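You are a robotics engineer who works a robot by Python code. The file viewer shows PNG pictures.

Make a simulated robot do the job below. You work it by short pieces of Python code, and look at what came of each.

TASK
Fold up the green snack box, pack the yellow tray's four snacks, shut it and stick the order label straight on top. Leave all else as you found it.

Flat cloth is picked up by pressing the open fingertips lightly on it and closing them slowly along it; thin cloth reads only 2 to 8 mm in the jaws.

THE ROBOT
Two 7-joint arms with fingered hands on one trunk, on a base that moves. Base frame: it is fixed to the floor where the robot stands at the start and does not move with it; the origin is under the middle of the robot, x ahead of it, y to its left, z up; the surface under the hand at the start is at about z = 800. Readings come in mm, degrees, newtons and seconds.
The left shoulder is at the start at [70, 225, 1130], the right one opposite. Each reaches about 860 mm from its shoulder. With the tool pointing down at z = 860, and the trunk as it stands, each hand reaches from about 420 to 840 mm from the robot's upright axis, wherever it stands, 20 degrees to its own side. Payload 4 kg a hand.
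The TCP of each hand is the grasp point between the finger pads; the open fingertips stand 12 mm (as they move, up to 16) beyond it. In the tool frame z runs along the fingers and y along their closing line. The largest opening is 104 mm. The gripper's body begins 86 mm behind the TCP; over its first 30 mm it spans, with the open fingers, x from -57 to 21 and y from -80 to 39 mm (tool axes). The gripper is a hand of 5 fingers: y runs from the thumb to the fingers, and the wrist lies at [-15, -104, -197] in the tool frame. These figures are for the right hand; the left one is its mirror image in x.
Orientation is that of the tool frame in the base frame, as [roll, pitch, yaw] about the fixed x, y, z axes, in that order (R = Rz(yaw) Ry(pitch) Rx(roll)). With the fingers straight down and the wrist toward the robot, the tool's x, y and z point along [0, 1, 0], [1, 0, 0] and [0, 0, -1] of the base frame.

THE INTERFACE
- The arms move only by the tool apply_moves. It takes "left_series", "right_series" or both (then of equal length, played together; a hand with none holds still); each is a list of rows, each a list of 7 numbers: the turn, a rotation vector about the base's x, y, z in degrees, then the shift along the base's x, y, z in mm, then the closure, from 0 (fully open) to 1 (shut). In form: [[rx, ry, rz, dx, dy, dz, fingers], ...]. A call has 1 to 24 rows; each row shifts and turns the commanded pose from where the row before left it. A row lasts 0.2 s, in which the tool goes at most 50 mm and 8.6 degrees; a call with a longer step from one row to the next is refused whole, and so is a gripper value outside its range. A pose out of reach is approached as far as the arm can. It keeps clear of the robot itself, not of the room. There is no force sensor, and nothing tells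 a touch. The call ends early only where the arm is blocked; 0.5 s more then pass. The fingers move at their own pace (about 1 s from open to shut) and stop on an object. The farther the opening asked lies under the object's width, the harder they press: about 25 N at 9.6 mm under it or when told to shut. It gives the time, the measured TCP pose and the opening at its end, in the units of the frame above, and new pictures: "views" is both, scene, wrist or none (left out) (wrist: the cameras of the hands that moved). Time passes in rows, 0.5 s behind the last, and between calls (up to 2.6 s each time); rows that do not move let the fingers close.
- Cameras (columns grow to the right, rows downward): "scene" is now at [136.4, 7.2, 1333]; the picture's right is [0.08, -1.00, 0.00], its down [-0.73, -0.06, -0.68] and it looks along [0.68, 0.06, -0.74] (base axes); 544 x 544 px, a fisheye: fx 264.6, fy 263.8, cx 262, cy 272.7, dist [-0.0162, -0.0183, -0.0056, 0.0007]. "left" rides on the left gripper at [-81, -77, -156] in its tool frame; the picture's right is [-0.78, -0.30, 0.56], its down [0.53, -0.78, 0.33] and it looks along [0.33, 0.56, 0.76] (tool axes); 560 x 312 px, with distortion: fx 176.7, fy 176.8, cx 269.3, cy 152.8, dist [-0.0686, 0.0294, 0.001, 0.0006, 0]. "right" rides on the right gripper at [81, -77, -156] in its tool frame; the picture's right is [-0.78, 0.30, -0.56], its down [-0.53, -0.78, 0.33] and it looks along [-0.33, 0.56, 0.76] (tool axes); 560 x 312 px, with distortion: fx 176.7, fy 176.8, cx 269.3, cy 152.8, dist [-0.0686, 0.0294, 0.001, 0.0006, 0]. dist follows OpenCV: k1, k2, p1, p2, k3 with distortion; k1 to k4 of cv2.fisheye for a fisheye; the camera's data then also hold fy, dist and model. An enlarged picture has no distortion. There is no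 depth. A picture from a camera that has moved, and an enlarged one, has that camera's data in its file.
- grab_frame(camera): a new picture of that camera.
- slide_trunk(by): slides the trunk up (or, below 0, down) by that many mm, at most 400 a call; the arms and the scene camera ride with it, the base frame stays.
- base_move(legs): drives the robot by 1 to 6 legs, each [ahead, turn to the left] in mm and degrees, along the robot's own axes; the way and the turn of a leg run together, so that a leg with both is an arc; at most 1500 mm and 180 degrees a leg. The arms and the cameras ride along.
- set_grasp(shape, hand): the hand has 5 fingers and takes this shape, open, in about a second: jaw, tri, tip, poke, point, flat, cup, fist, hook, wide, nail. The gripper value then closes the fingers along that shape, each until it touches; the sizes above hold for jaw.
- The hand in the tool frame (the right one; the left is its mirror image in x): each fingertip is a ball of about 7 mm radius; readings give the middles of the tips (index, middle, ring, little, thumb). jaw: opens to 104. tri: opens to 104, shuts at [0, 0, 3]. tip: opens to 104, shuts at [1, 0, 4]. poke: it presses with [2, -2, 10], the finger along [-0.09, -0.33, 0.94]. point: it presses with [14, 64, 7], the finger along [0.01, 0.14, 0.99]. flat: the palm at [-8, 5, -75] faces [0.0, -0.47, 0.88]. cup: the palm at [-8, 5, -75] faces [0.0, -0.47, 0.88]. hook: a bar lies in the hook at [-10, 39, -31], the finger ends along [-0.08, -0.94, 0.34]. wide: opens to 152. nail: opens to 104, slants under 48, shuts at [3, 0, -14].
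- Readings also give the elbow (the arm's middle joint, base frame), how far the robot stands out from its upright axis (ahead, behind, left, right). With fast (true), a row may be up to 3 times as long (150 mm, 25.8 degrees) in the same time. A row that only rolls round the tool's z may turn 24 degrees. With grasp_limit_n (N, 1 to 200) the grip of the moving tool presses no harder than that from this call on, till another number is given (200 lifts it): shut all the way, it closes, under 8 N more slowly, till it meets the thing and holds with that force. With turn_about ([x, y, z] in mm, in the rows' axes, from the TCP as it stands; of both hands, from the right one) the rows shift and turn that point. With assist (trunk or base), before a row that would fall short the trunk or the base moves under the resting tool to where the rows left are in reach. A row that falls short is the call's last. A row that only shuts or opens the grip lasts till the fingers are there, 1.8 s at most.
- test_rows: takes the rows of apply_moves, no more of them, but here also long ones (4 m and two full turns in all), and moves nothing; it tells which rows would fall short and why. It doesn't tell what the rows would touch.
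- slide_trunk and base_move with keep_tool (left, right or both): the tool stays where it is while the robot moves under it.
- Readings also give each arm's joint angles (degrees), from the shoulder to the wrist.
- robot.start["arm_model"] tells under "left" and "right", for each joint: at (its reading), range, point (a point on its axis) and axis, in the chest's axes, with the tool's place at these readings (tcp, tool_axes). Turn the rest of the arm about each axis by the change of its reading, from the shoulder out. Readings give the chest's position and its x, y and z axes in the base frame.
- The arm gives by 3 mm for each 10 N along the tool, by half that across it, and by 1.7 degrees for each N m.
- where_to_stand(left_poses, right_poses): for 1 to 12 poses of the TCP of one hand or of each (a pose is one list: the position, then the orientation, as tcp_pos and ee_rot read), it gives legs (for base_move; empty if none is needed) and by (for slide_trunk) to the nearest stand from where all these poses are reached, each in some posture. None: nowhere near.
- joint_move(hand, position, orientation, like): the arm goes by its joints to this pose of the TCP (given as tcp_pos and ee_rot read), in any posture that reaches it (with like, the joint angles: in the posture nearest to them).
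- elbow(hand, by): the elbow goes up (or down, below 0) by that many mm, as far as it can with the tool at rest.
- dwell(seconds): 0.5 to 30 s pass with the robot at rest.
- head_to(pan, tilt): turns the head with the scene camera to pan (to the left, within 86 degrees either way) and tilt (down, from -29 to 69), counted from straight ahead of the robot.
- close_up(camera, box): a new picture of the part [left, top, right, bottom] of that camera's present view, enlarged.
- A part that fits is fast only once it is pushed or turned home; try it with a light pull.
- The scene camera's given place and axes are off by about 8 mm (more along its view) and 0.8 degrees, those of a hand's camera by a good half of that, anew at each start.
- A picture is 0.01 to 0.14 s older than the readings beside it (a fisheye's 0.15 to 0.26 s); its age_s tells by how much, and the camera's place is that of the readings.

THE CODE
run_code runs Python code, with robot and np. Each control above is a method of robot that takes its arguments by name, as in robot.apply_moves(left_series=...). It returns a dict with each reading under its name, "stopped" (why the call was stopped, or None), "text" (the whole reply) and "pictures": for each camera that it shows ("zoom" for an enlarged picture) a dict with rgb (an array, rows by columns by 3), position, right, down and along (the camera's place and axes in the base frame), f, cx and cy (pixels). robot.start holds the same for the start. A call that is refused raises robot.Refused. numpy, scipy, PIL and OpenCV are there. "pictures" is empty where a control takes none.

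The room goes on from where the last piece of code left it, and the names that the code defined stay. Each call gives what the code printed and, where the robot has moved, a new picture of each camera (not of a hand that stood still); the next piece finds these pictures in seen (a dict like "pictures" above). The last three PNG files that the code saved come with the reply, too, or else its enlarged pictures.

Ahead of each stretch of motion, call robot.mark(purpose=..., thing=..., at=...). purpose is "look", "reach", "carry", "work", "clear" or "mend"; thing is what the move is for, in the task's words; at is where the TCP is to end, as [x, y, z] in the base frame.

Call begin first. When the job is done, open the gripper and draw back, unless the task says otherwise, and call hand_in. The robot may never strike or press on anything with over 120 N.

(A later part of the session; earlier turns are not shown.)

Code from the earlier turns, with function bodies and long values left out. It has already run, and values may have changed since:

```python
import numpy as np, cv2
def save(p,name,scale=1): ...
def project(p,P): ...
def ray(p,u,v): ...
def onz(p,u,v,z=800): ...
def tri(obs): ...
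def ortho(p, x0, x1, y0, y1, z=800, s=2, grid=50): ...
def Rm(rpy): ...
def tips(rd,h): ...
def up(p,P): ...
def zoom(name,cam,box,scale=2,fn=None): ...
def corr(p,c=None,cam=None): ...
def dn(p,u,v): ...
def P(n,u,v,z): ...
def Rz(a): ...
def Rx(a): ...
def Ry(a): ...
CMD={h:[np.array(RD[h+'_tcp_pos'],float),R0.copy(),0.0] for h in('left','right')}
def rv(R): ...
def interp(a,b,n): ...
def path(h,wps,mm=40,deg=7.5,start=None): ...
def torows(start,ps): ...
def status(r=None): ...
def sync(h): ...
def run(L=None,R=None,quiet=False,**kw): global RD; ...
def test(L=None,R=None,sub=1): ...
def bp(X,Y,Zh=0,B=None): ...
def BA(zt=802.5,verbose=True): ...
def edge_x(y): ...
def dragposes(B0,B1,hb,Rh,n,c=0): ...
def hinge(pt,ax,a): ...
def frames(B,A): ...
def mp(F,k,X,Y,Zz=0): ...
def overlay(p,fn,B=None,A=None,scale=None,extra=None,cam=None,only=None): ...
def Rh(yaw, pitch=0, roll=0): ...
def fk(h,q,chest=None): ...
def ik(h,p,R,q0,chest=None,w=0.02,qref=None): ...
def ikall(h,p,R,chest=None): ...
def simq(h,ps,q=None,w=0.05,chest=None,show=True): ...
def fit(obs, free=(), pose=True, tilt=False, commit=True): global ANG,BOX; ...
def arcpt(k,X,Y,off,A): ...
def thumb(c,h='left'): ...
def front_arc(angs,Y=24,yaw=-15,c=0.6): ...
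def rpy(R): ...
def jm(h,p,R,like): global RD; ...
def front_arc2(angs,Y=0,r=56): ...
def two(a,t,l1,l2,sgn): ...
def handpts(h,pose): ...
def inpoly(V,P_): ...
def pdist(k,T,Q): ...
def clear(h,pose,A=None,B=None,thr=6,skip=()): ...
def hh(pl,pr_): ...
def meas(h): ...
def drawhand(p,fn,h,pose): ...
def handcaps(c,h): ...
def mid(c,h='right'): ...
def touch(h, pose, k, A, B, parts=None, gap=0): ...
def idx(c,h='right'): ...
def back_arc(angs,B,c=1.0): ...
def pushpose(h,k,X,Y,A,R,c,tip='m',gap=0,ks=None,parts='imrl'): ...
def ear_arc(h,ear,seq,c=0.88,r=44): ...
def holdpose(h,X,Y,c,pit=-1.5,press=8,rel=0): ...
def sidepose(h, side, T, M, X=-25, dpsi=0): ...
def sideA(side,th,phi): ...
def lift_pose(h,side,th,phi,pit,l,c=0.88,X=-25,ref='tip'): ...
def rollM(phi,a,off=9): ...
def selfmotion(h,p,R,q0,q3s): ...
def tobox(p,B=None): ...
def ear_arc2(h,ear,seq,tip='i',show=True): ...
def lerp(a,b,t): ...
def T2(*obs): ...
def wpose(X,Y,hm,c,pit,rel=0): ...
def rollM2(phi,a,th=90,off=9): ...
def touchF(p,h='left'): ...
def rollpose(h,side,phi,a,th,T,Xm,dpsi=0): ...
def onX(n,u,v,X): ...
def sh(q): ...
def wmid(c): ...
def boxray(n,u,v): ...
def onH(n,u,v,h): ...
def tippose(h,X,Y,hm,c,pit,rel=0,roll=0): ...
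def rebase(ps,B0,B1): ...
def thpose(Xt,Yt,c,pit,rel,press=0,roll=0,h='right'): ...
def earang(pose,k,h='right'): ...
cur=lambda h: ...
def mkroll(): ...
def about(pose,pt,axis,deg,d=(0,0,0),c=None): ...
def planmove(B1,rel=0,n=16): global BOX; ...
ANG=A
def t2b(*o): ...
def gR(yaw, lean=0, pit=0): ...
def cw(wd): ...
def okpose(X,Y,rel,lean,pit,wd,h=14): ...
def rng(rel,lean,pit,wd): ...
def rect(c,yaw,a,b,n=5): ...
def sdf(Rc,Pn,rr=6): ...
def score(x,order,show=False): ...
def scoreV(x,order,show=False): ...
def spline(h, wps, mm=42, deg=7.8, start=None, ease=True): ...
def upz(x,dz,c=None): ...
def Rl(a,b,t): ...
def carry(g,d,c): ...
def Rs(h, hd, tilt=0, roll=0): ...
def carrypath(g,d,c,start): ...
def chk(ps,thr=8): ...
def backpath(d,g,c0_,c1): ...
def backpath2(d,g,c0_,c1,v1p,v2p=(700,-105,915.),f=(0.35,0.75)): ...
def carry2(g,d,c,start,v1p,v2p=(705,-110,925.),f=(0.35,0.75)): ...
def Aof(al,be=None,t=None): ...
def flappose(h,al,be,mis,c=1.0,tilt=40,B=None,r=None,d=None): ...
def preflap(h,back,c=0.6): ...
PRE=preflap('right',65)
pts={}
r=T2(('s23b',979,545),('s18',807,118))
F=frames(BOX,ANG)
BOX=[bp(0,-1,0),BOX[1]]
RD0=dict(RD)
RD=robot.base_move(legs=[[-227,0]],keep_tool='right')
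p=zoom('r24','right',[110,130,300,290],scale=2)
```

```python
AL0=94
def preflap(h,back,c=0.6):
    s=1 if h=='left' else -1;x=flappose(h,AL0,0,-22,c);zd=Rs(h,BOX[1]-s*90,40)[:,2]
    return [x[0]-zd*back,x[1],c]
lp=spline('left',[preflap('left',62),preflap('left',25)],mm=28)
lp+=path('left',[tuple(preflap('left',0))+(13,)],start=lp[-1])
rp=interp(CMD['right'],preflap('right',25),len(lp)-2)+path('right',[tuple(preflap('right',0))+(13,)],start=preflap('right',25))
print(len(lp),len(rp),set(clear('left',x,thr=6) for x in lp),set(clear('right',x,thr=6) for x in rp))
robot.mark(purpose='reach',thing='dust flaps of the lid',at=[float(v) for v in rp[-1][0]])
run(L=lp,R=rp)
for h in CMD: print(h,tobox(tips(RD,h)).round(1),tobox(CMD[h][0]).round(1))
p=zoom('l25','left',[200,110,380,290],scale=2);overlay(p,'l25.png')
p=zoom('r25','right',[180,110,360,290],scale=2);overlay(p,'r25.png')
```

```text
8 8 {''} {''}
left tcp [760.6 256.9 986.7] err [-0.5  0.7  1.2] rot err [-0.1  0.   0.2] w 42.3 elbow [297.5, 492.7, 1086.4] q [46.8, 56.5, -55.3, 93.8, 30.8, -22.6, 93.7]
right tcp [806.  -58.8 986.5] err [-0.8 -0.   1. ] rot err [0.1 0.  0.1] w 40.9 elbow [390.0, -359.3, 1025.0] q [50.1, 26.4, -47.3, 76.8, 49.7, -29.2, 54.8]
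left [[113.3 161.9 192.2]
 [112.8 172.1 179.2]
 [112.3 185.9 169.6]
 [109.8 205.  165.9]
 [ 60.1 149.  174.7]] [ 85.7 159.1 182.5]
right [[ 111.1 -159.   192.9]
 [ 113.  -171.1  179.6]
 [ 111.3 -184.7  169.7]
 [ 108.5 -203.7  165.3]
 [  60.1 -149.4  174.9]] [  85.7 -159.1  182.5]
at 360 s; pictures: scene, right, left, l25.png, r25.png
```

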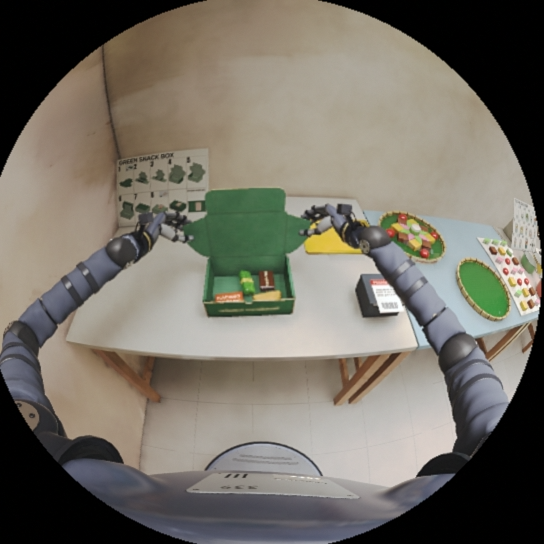

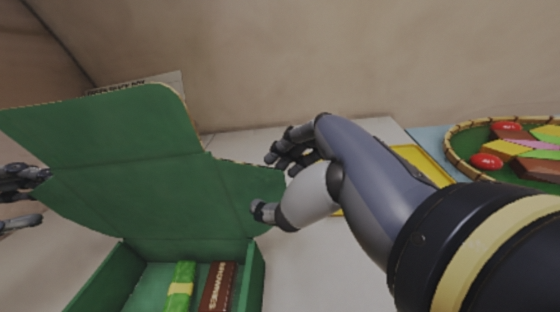

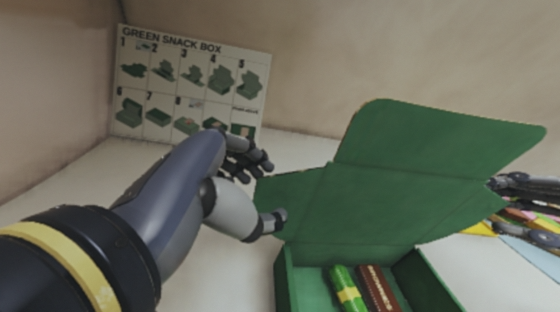

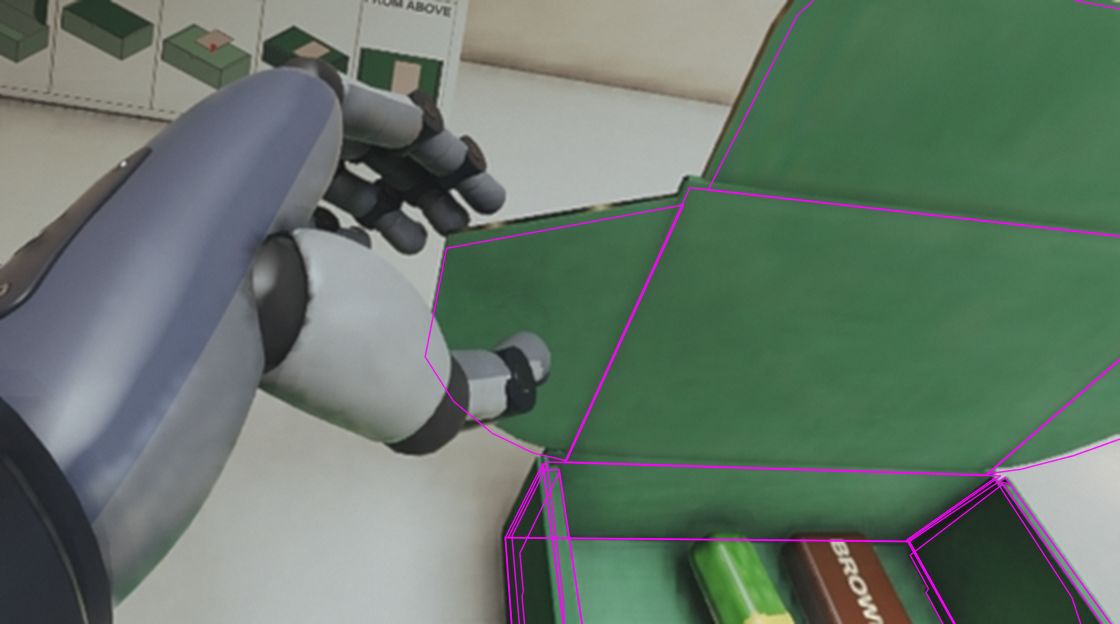

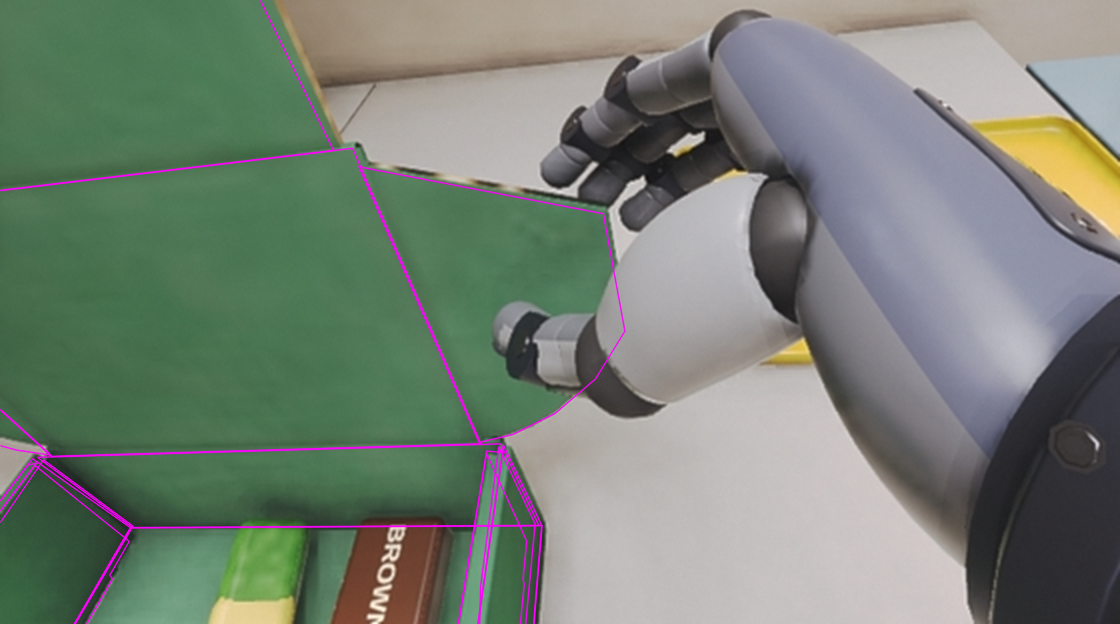

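```python
def fl(seq,c=1.0): return [[flappose(h,al,be,m,c) for al,be,m in seq] for h in('left','right')]
robot.mark(purpose='work',thing='dust flaps of the lid',at=[float(v) for v in flappose('right',48,98,26)[0]])
L_,R_=fl([(AL0,0,-22)]);run(L=L_,R=R_,quiet=True);print(RD['left_grip_width'],RD['right_grip_width'])
seq=[(AL0,b,np.interp(b,[0,18,35,55,78,99],[-22,-17,-7,4,16,27])) for b in (8,16,25,35,45,55)]
L_,R_=fl(seq);run(L=L_,R=R_)
p=zoom('s26','scene',[170,190,330,350],scale=2);overlay(p,'s26.png',A=Aof(AL0,55))
p=zoom('r26','right',[120,90,360,300],scale=2);overlay(p,'r26.png',A=Aof(AL0,55))
```

```text
0.7 0.2
left tcp [722.6 231.9 988.9] err [-0.1  2.8  0.4] rot err [ 0.5 -0.   0.1] w 0.1 elbow [321.4, 435.5, 1022.7] q [40.1, 42.2, -43.8, 110.6, 8.9, -78.0, 124.7]
right tcp [761.4 -44.7 989.1] err [-0.9 -1.   0.6] rot err [-0.2 -0.2 -0.1] w 0.2 elbow [369.3, -277.9, 972.4] q [40.3, 11.8, -37.6, 95.4, 0.2, -73.3, 102.9]
at 364 s; pictures: scene, right, left, s26.png, r26.png
```

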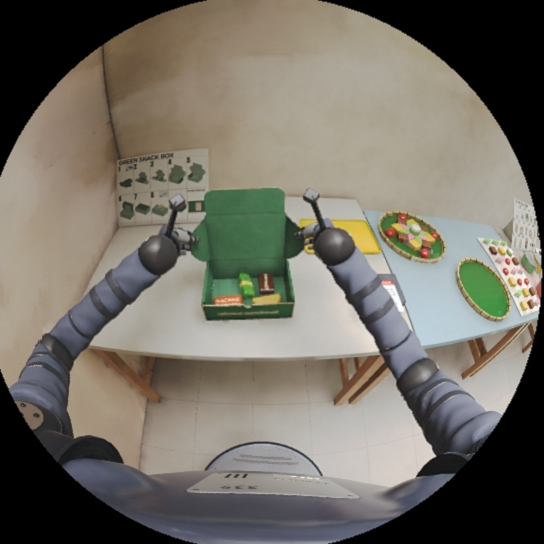

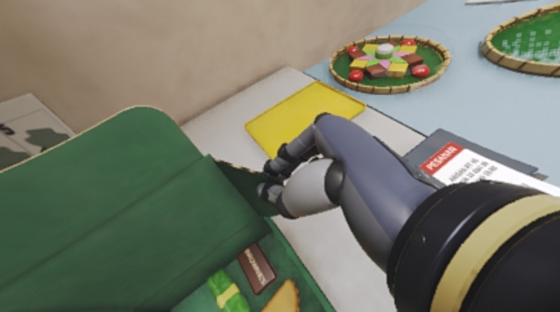

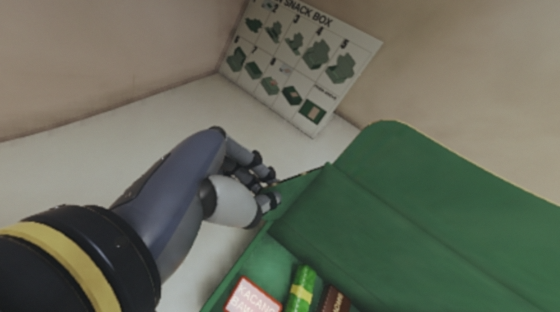

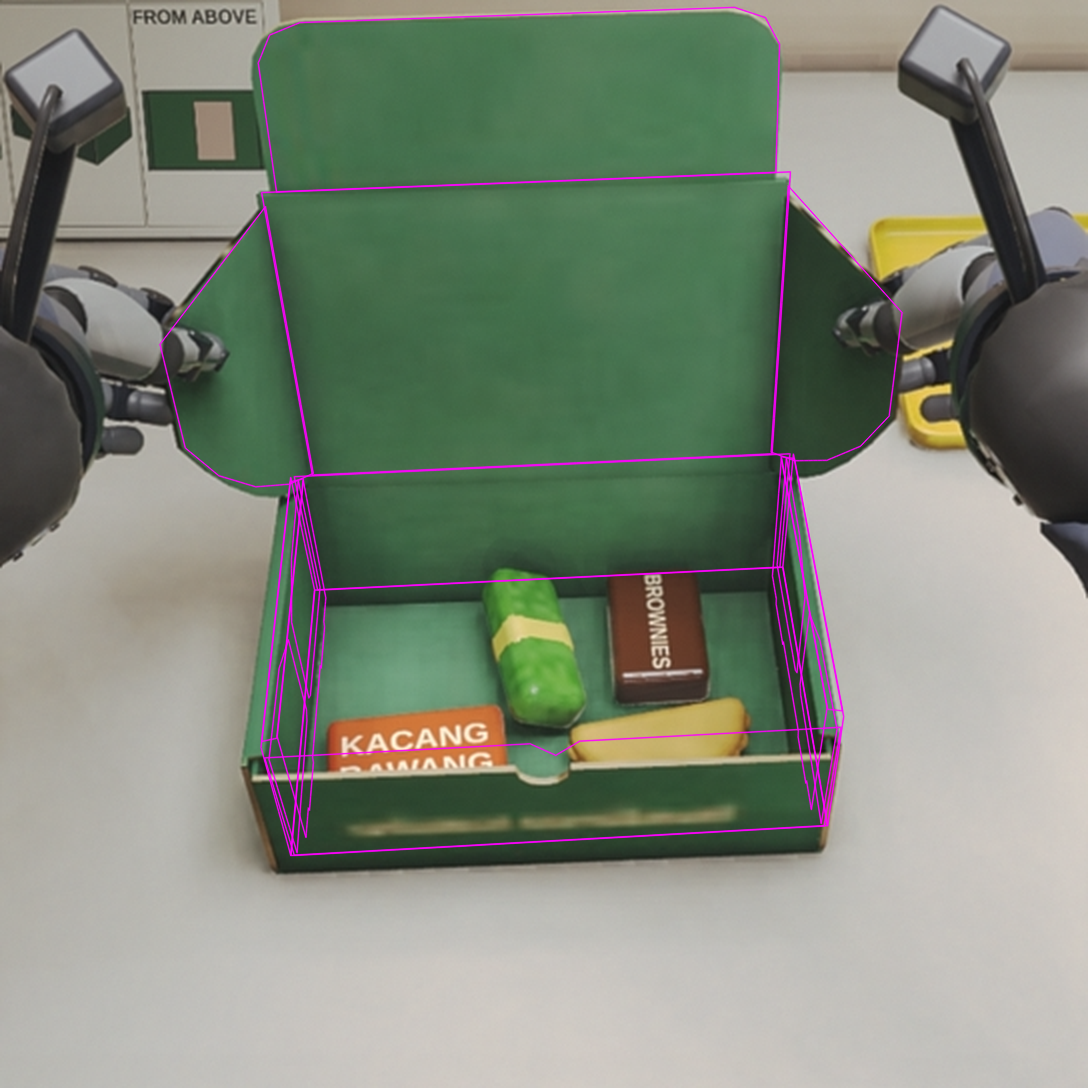

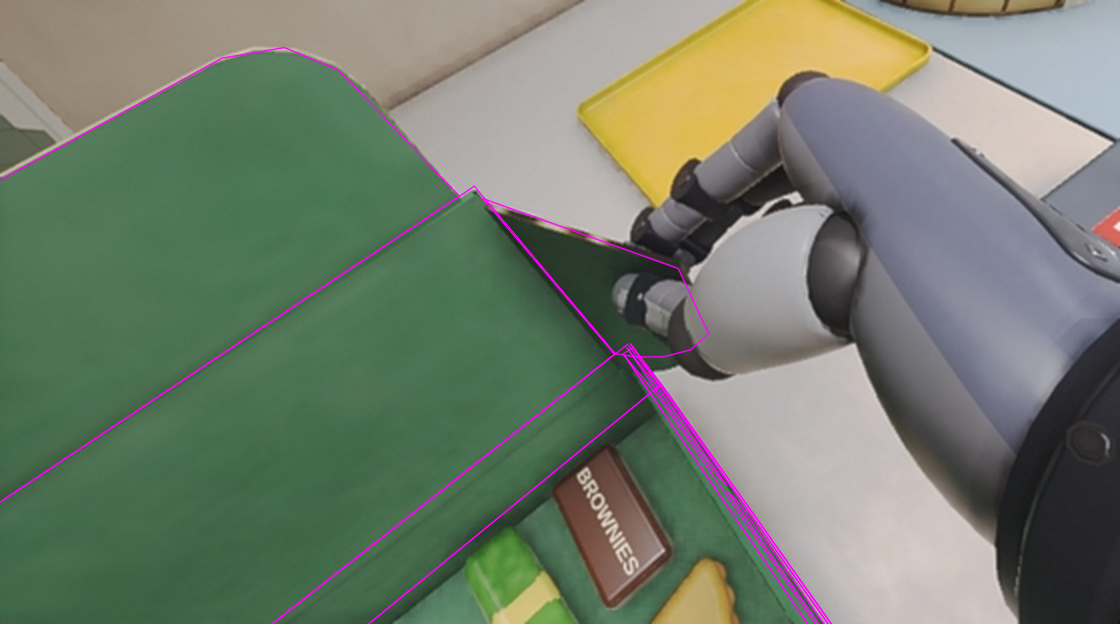

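```python
def fitbox(n,pts,extra=[],free=('lid',),commit=True):
    return fit([(n,)+p for p in pts]+extra,free=list(free),commit=commit)
ANG.update(dL=55,dR=55)
B,A=fitbox('s26',[(277,871,'base',-78,118),(824,850,'base',-78,-118),(253,778,'F',-154.3,116),(830,757,'F',-154.3,-116),(259,196,'lid',304,107.5),(787,178,'lid',304,-107.5),(165,345,'dL',272,176),(900,316,'dR',272,-176),(283,497,'SL',78,195.5)],
  extra=[('r26',473,190,'lid',304,-107.5),('r26',679,266,'dR',272,-176)],free=['lid','dL','dR'])
F=frames(BOX,ANG)
for h,k in(('left','dL'),('right','dR')):
    t=tips(RD,h);c=np.array(RD[h+'_tcp_pos'])+Rm(RD[h+'_ee_rot'])@[0,0,3]
    print(h,((c-F[k][:3,3])@F[k][:3,:3]).round(1),((t-F[k][:3,3])@F[k][:3,:3]).round())
```

```text
box [687.3  87.8 803. ] [7.5] {'lid': np.float64(-7.6), 'dL': np.float64(61.2), 'dR': np.float64(53.1)} res [1.9 0.5 0.7 2.5 0.9 0.4 0.7 2.1 2.4 1.8 1.8]
left [257.5 154.8  -7.7] [[264. 152. -10.]
 [247. 162. -11.]
 [236. 173. -12.]
 [230. 190. -16.]
 [257. 157.   1.]]
right [ 258.1 -155.3   -4.5] [[ 262. -151.   -7.]
 [ 250. -161.   -7.]
 [ 237. -173.   -8.]
 [ 230. -191.   -8.]
 [ 258. -156.    6.]]
at 364 s; pictures: none, as the robot has not moved
```

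```python
FR,FD=102.5,49.5
for al in (97,98,99,100):
    print(al,[ (tobox(CMD[h][0])-tobox(flappose(h,al,55,4)[0])).round(1) for h in('left','right')])
AL1=99
dif={h:CMD[h][0]-flappose(h,AL1,55,4)[0] for h in CMD}
seq=[(a_,b,np.interp(b,[0,18,35,55,78,99],[-22,-17,-7,4,16,27])) for a_,b in ((99,63),(99,71),(98.5,79),(98,86),(97,93),(95,99),(91,100),(86,100))]
L_,R_=fl(seq)
n=len(seq)
for i in range(n):
    w=max(0,1-(i+1)/5)
    L_[i][0]=L_[i][0]+dif['left']*w;R_[i][0]=R_[i][0]+dif['right']*w
run(L=L_,R=R_)
p=zoom('s27','scene',[170,190,330,350],scale=2);overlay(p,'s27.png',A=Aof(86,100))
p=zoom('r27','right',[120,60,360,300],scale=2);overlay(p,'r27.png',A=Aof(86,100))
p=zoom('l27','left',[200,60,440,300],scale=2);overlay(p,'l27.png',A=Aof(86,100))
```

```text
97 [array([ 3.8, -2.1, -1. ]), array([ 7.4, -2.7, -1. ])]
98 [array([ 1.9, -2.1, -1.5]), array([ 5.6, -2.7, -1.5])]
99 [array([ 0. , -2.1, -1.9]), array([ 3.7, -2.7, -1.9])]
100 [array([-1.8, -2.1, -2.3]), array([ 1.8, -2.7, -2.3])]
left tcp [693.4 196.3 983.9] err [-1.3  6.5  2.3] rot err [ 1.2 -0.2  1.2] w 0.6 elbow [350.7, 354.5, 985.6] q [39.7, 25.8, -44.0, 110.4, -4.1, -105.2, 147.8]
right tcp [721.6 -13.9 984.9] err [ 0.7 -5.1  3.3] rot err [-1.1 -0.8 -0.9] w 0.2 elbow [373.6, -214.9, 965.7] q [40.4, 0.6, -44.4, 94.6, -16.2, -96.3, 135.5]
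at 366 s; pictures: scene, right, left, s27.png, r27.png, l27.png
```

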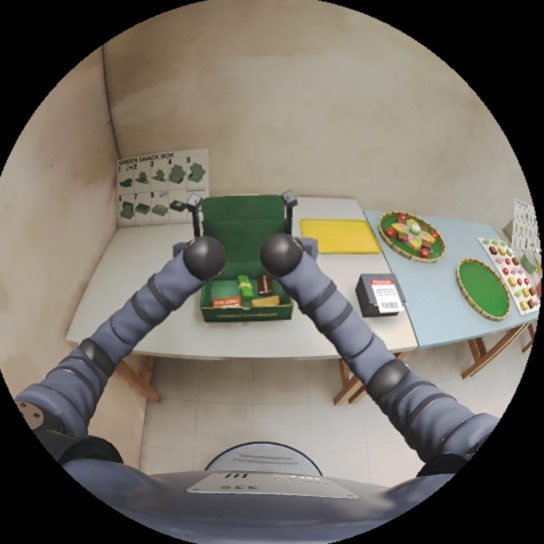

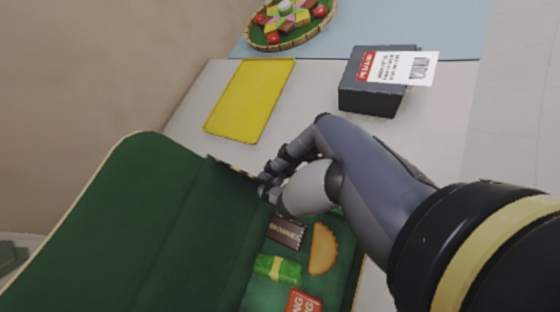

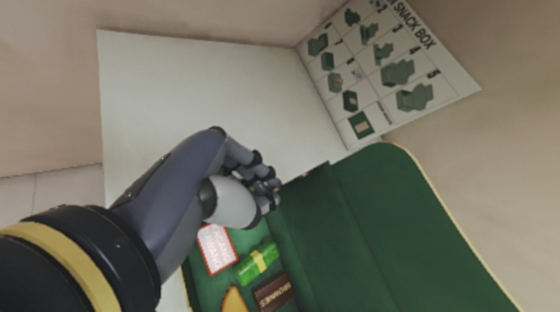

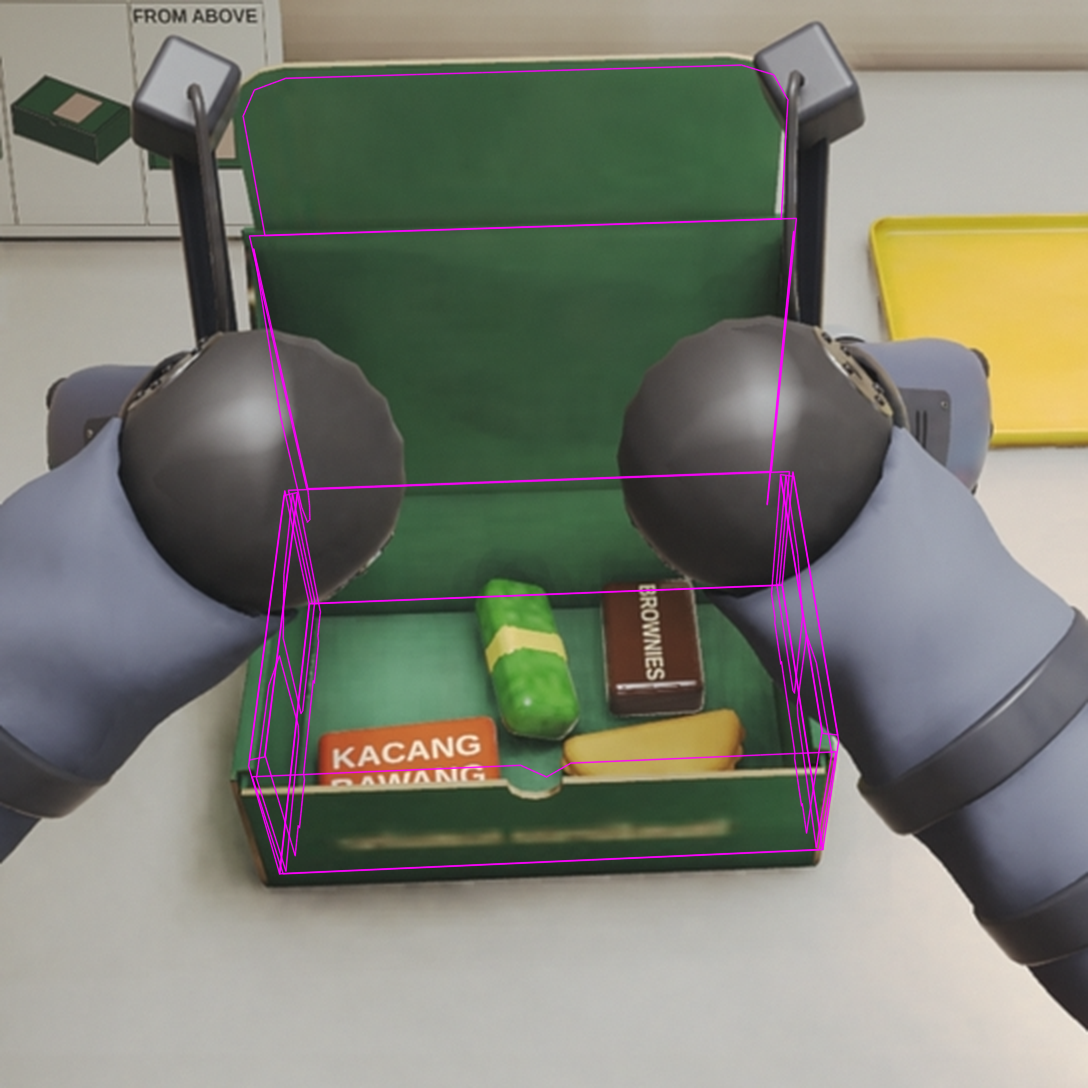

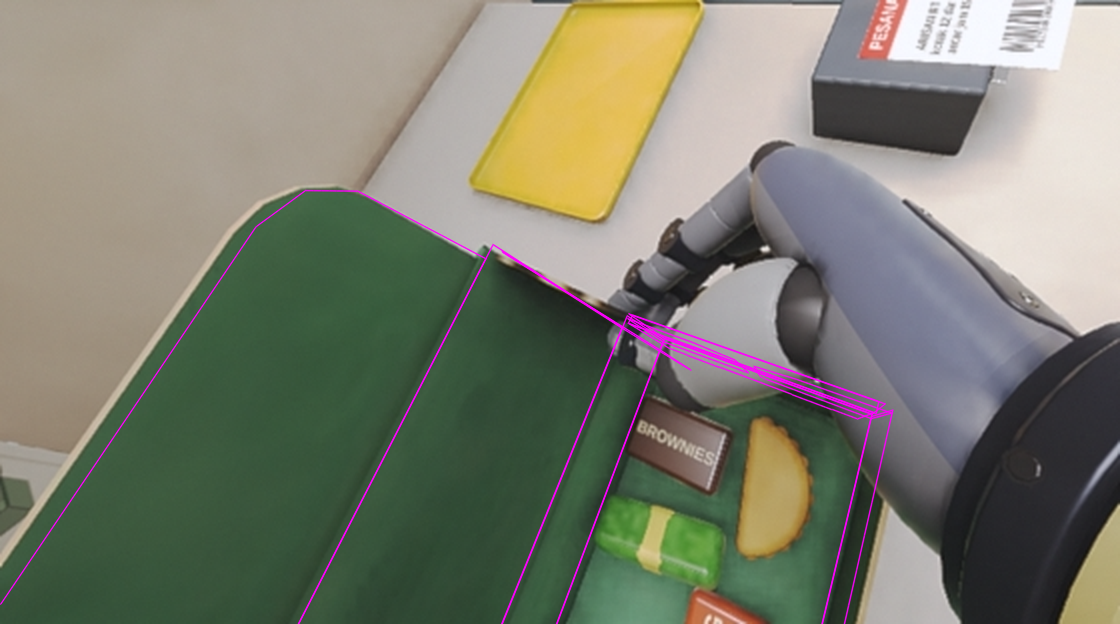

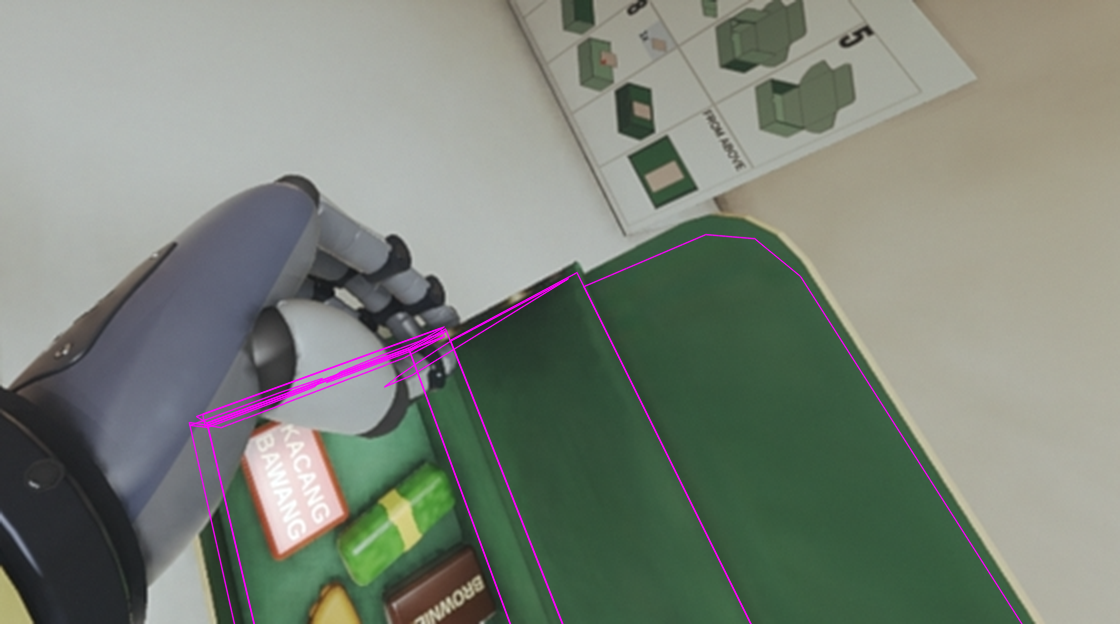

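```python
ANG.update(dL=92,dR=92,lid=2)
B,A=fitbox('s27',[(266,884,'base',-78,118),(817,864,'base',-78,-118),(240,792,'F',-154.3,116),(823,771,'F',-154.3,-116),(244,230,'lid',304,107.5),(510,785,'F',-154.3,10),(560,783,'F',-154.3,-10)],
  extra=[('r27',484,247,'lid',304,-107.5),('l27',577,263,'lid',304,107.5)],free=['lid'])
pc={h:tobox(np.array(RD[h+'_tcp_pos'])+Rm(RD[h+'_ee_rot'])@[0,0,3]) for h in CMD};print(pc, 180-ANG['B']-ANG['lid'])
for h in CMD:
    v=pc[h][[0,2]]-[78+78*np.cos(np.radians(ANG['B'])),78];print(h,np.linalg.norm(v),np.degrees(np.arctan2(v[1],-v[0])))
print(np.hypot(FR,FD),np.degrees(np.arctan2(FD,FR)))
```

```text
box [678.8  90.3 803. ] [7.] {'lid': np.float64(0.4)} res [1.8 1.4 0.5 2.  0.6 1.3 1.3 1.3 1.2]
{'left': array([ 29.76814073, 102.51543914, 179.17479834]), 'right': array([  31.94710032, -107.73971638,  180.18578001])} 90.28676820866478
left 112.46663282228847 64.10532345472407
right 112.45016956312911 65.32913561979835
113.82662254499165 25.777143171898086
at 366 s; pictures: none, as the robot has not moved
```

```python
FR,FD=101.5,49
def fl2(seq,c=1.0,dz=-3):
    L_,R_=fl(seq,c)
    for x in L_+R_: x[0]=x[0]+[0,0,dz]
    return L_,R_
seq=[(89,104,28),(87,108,29),(83,109,29),(78,109,29),(73,109,29),(68,108,29)]
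L_,R_=fl2(seq)
print([(x[0]-CMD[h][0]).round(1) for h,x in(('left',L_[0]),('right',R_[0]))],hh(L_[2],R_[2]))
q=simq('left',L_,show=False);print(q[-1].round())
r=test(L=L_,R=R_)
```

```text
[array([-0.9, -0.1, -1.2]), array([-3.3,  6.4, -1.2])] wrist-wrist 2
[  35.   24.  -46.  113.   -9. -109.  155.]
left hand would fall short: row 3 (row 3: the arm would meet the other arm; short by 4.0 mm and 0.0 degrees; another posture of the arm reaches the last pose; with assist the robot looks for a place from which the rows are in reach)
left fingertips at the last pose, as now bent (base frame): [[668.0, 189.0, 960.0], [658.0, 186.0, 945.0], [648.0, 181.0, 934.0], [627.0, 175.0, 931.0], [663.0, 173.0, 959.0]]
right fingertips at the last pose, as now bent (base frame): [[691.0, -5.0, 957.0], [681.0, -6.0, 944.0], [669.0, -4.0, 934.0], [648.0, -3.0, 930.0], [683.0, 7.0, 958.0]]
at 366 s; pictures: scene
```

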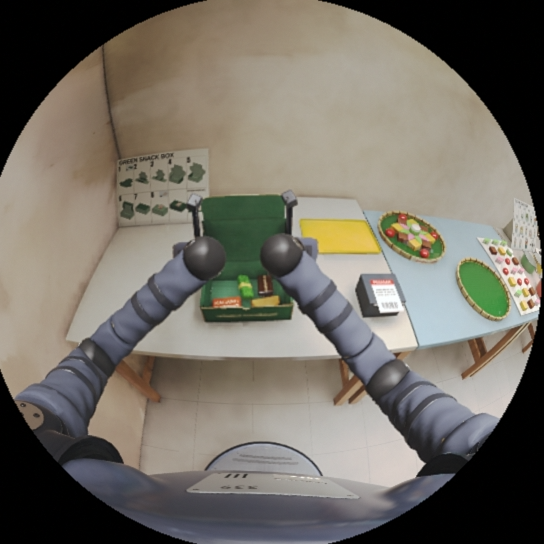

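```python
def fl3(seq,c=1.0,dz=-3):
    out=[]
    for h in('left','right'):
        o=[]
        for al,be,tl in seq:
            a=flappose(h,al,be,27,c);R=flappose(h,al,99,27,c,tilt=tl)[1]
            o.append([a[0]+a[1]@[0,0,3]-R@[0,0,3]+[0,0,dz],R,c])
        out.append(o)
    return out
seq=[(89,104,40),(87,108,39),(83,109,38),(78,109,37),(73,109,36),(68,108,35)]
L_,R_=fl3(seq);print(hh(L_[2],R_[2]));print(simq('left',L_,show=False)[-1].round())
r=robot.test_rows(left_series=torows(CMD['left'],L_),right_series=torows(CMD['right'],R_));print(r['text'][:200])
if r['text'].startswith('every'):
    run(L=L_,R=R_)
    p=zoom('s28','scene',[170,190,330,350],scale=2);overlay(p,'s28.png',A=Aof(68,100))
    p=zoom('r28','right',[160,100,380,280],scale=2,fn='r28.png')
    p=zoom('l28','left',[160,100,380,280],scale=2,fn='l28.png')
```

```text
wrist-wrist 47
[  32.   29.  -48.  116.  -11. -100.  153.]
every row is in reach
left fingertips at the last pose, as now bent (base frame): [[669.0, 188.0, 960.0], [660.0, 187.0, 945.0], [649.0, 184.0, 933.0], [628.0, 182.0, 928.0], [662.0, 173.0, 958.0]]
ri
left tcp [660.8 188.3 959.7] err [-1.6  5.7  3.6] rot err [ 0.6 -0.4  1.1] w 0.1 elbow [311.1, 362.6, 957.0] q [30.5, 26.8, -44.9, 116.5, -13.5, -101.1, 150.2]
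right tcp [684.1  -8.3 960.8] err [-1.3 -5.1  4.7] rot err [-0.4 -0.8 -1.2] w 0.2 elbow [343.8, -227.2, 943.0] q [33.7, 3.7, -49.7, 101.4, -22.6, -94.2, 141.2]
at 368 s; pictures: scene, right, left, s28.png, r28.png, l28.png
```

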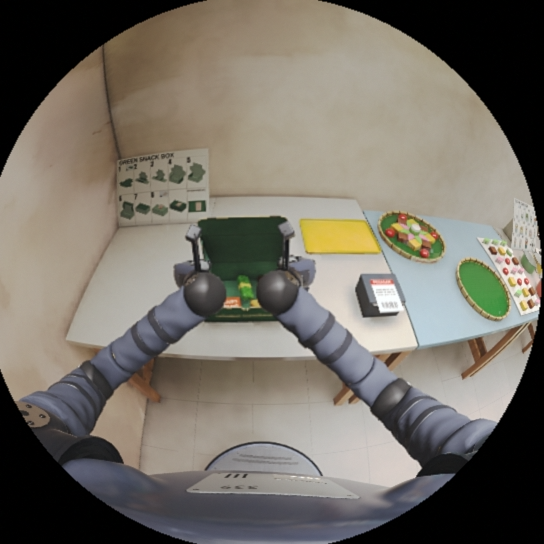

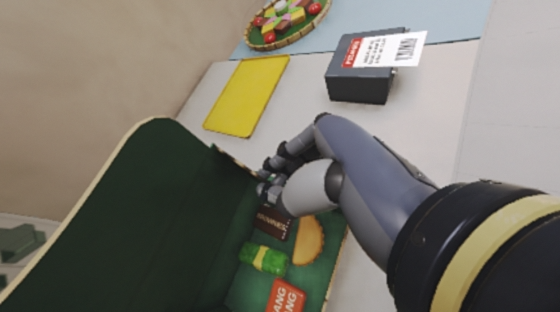

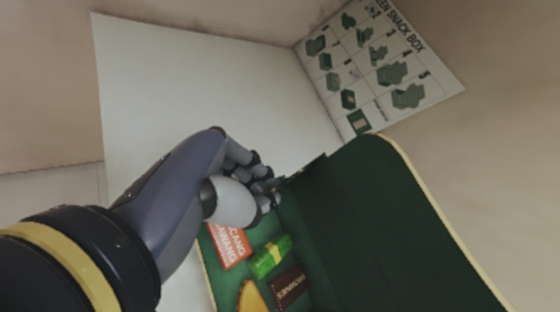

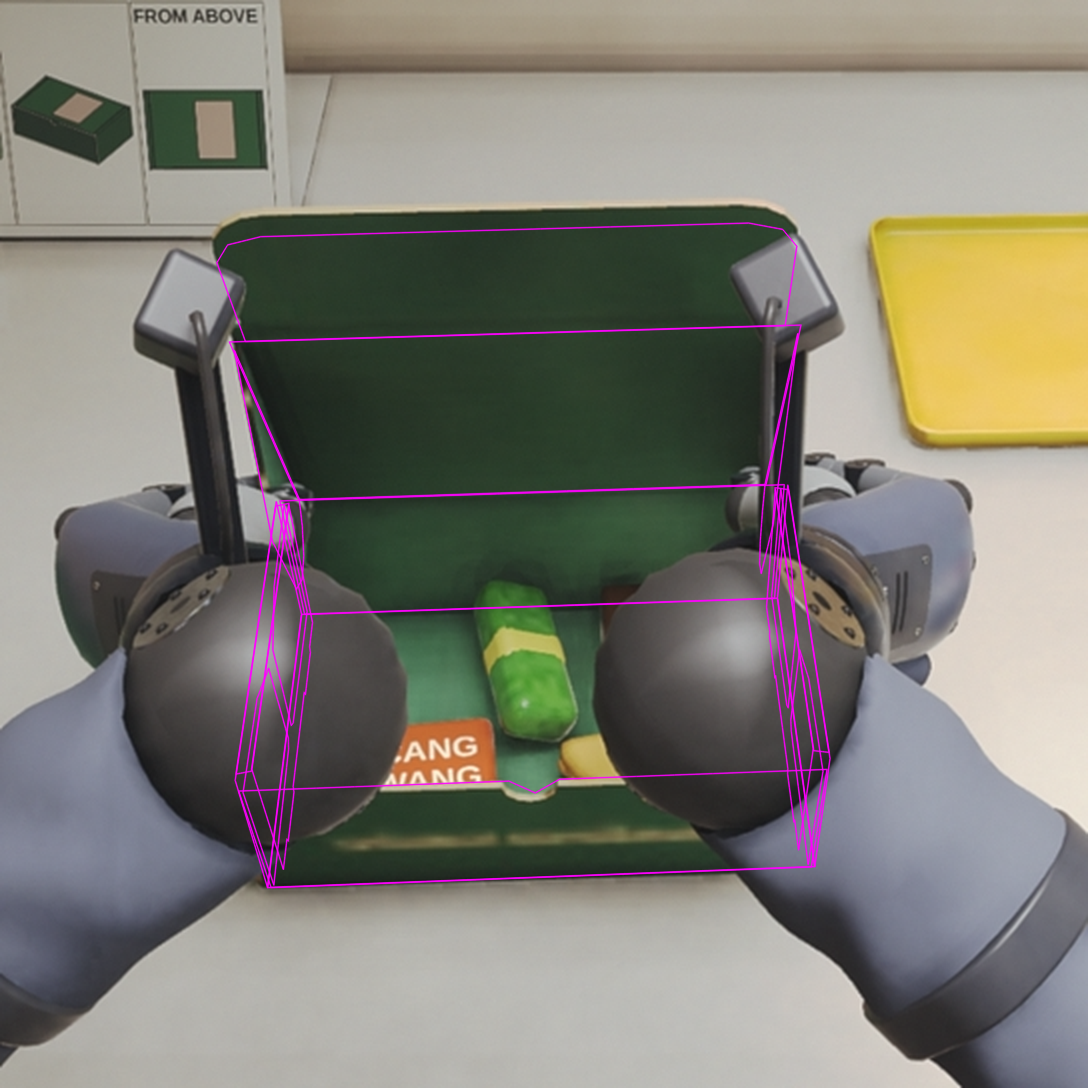

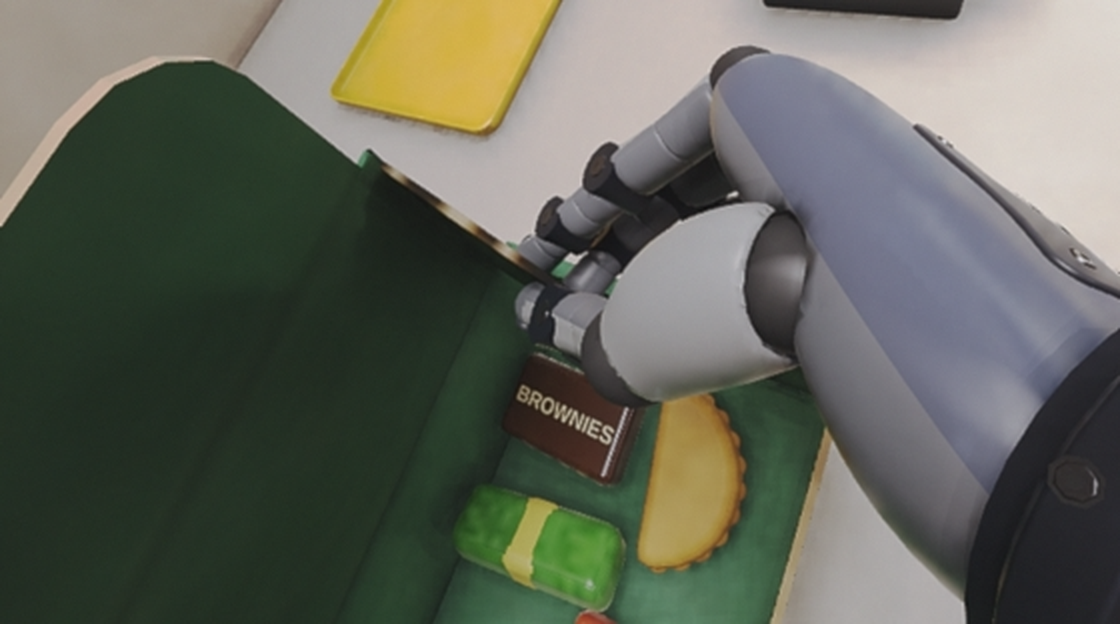

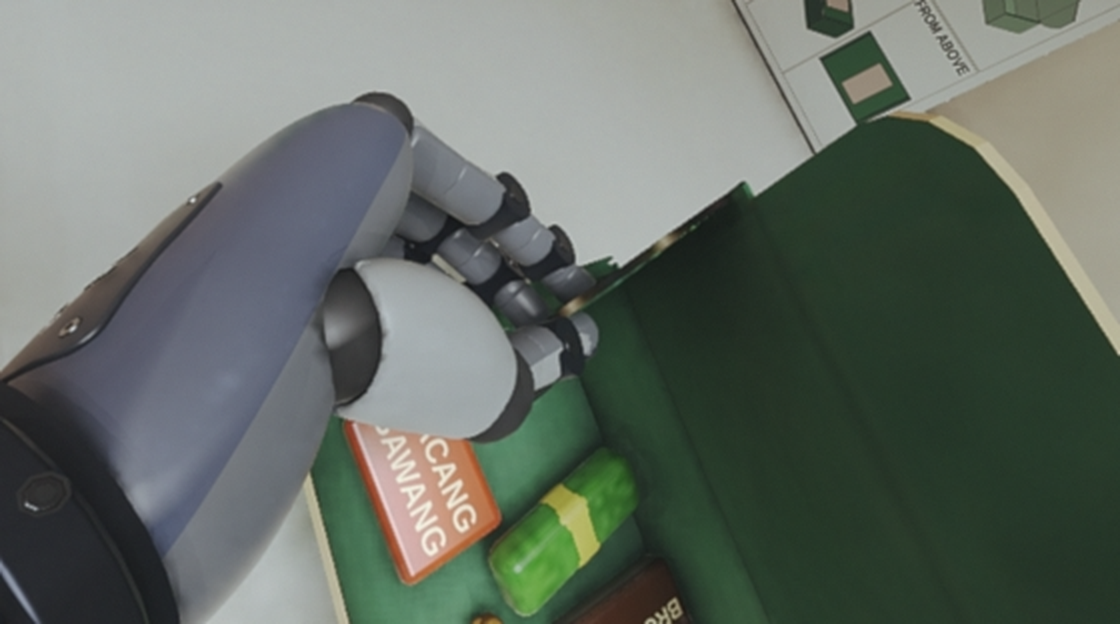

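```python
seq=[(63,107,35),(58,106,35),(53,106,35),(48,105,35)]
L_,R_=fl3(seq,dz=-4.5)
for x,s in zip(L_,seq): print(s,clear('left',[x[0]+[0,5.5,4.5],x[1],1],A=Aof(s[0],99),thr=8,skip=('dL',)))
run(L=L_,R=R_)
p=zoom('s29','scene',[170,190,330,350],scale=2);overlay(p,'s29.png',A=Aof(48,100))
p=zoom('r29','right',[120,100,380,300],scale=2);overlay(p,'r29.png',A=Aof(48,100))
for h in CMD: print(h,tobox(tips(RD,h)).round())
```

```text
(63, 107, 35) 
(58, 106, 35) 
(53, 106, 35) 
(48, 105, 35) TL:l3(out)4 | IL:l3(out)5
left tcp [640.7 184.5 925.7] err [0.2 2.1 4.1] rot err [ 0.2 -0.4  0.8] w 0.3 elbow [270.2, 344.1, 929.0] q [20.5, 23.8, -41.1, 117.2, -21.2, -96.1, 148.2]
right tcp [663.  -12.5 925.4] err [-1.1 -4.2  3.8] rot err [-0.1 -0.7 -1. ] w 0.2 elbow [313.8, -242.4, 925.6] q [28.3, 5.9, -51.6, 103.1, -25.1, -91.7, 144.3]
left [[-20. 102. 122.]
 [-26. 101. 112.]
 [-44.  95. 102.]
 [-59. 100.  93.]
 [-27.  89. 124.]]
right [[ -20. -105.  125.]
 [ -28. -102.  112.]
 [ -45.  -97.  101.]
 [ -61. -101.   92.]
 [ -28.  -91.  123.]]
at 370 s; pictures: scene, right, left, s29.png, r29.png
```

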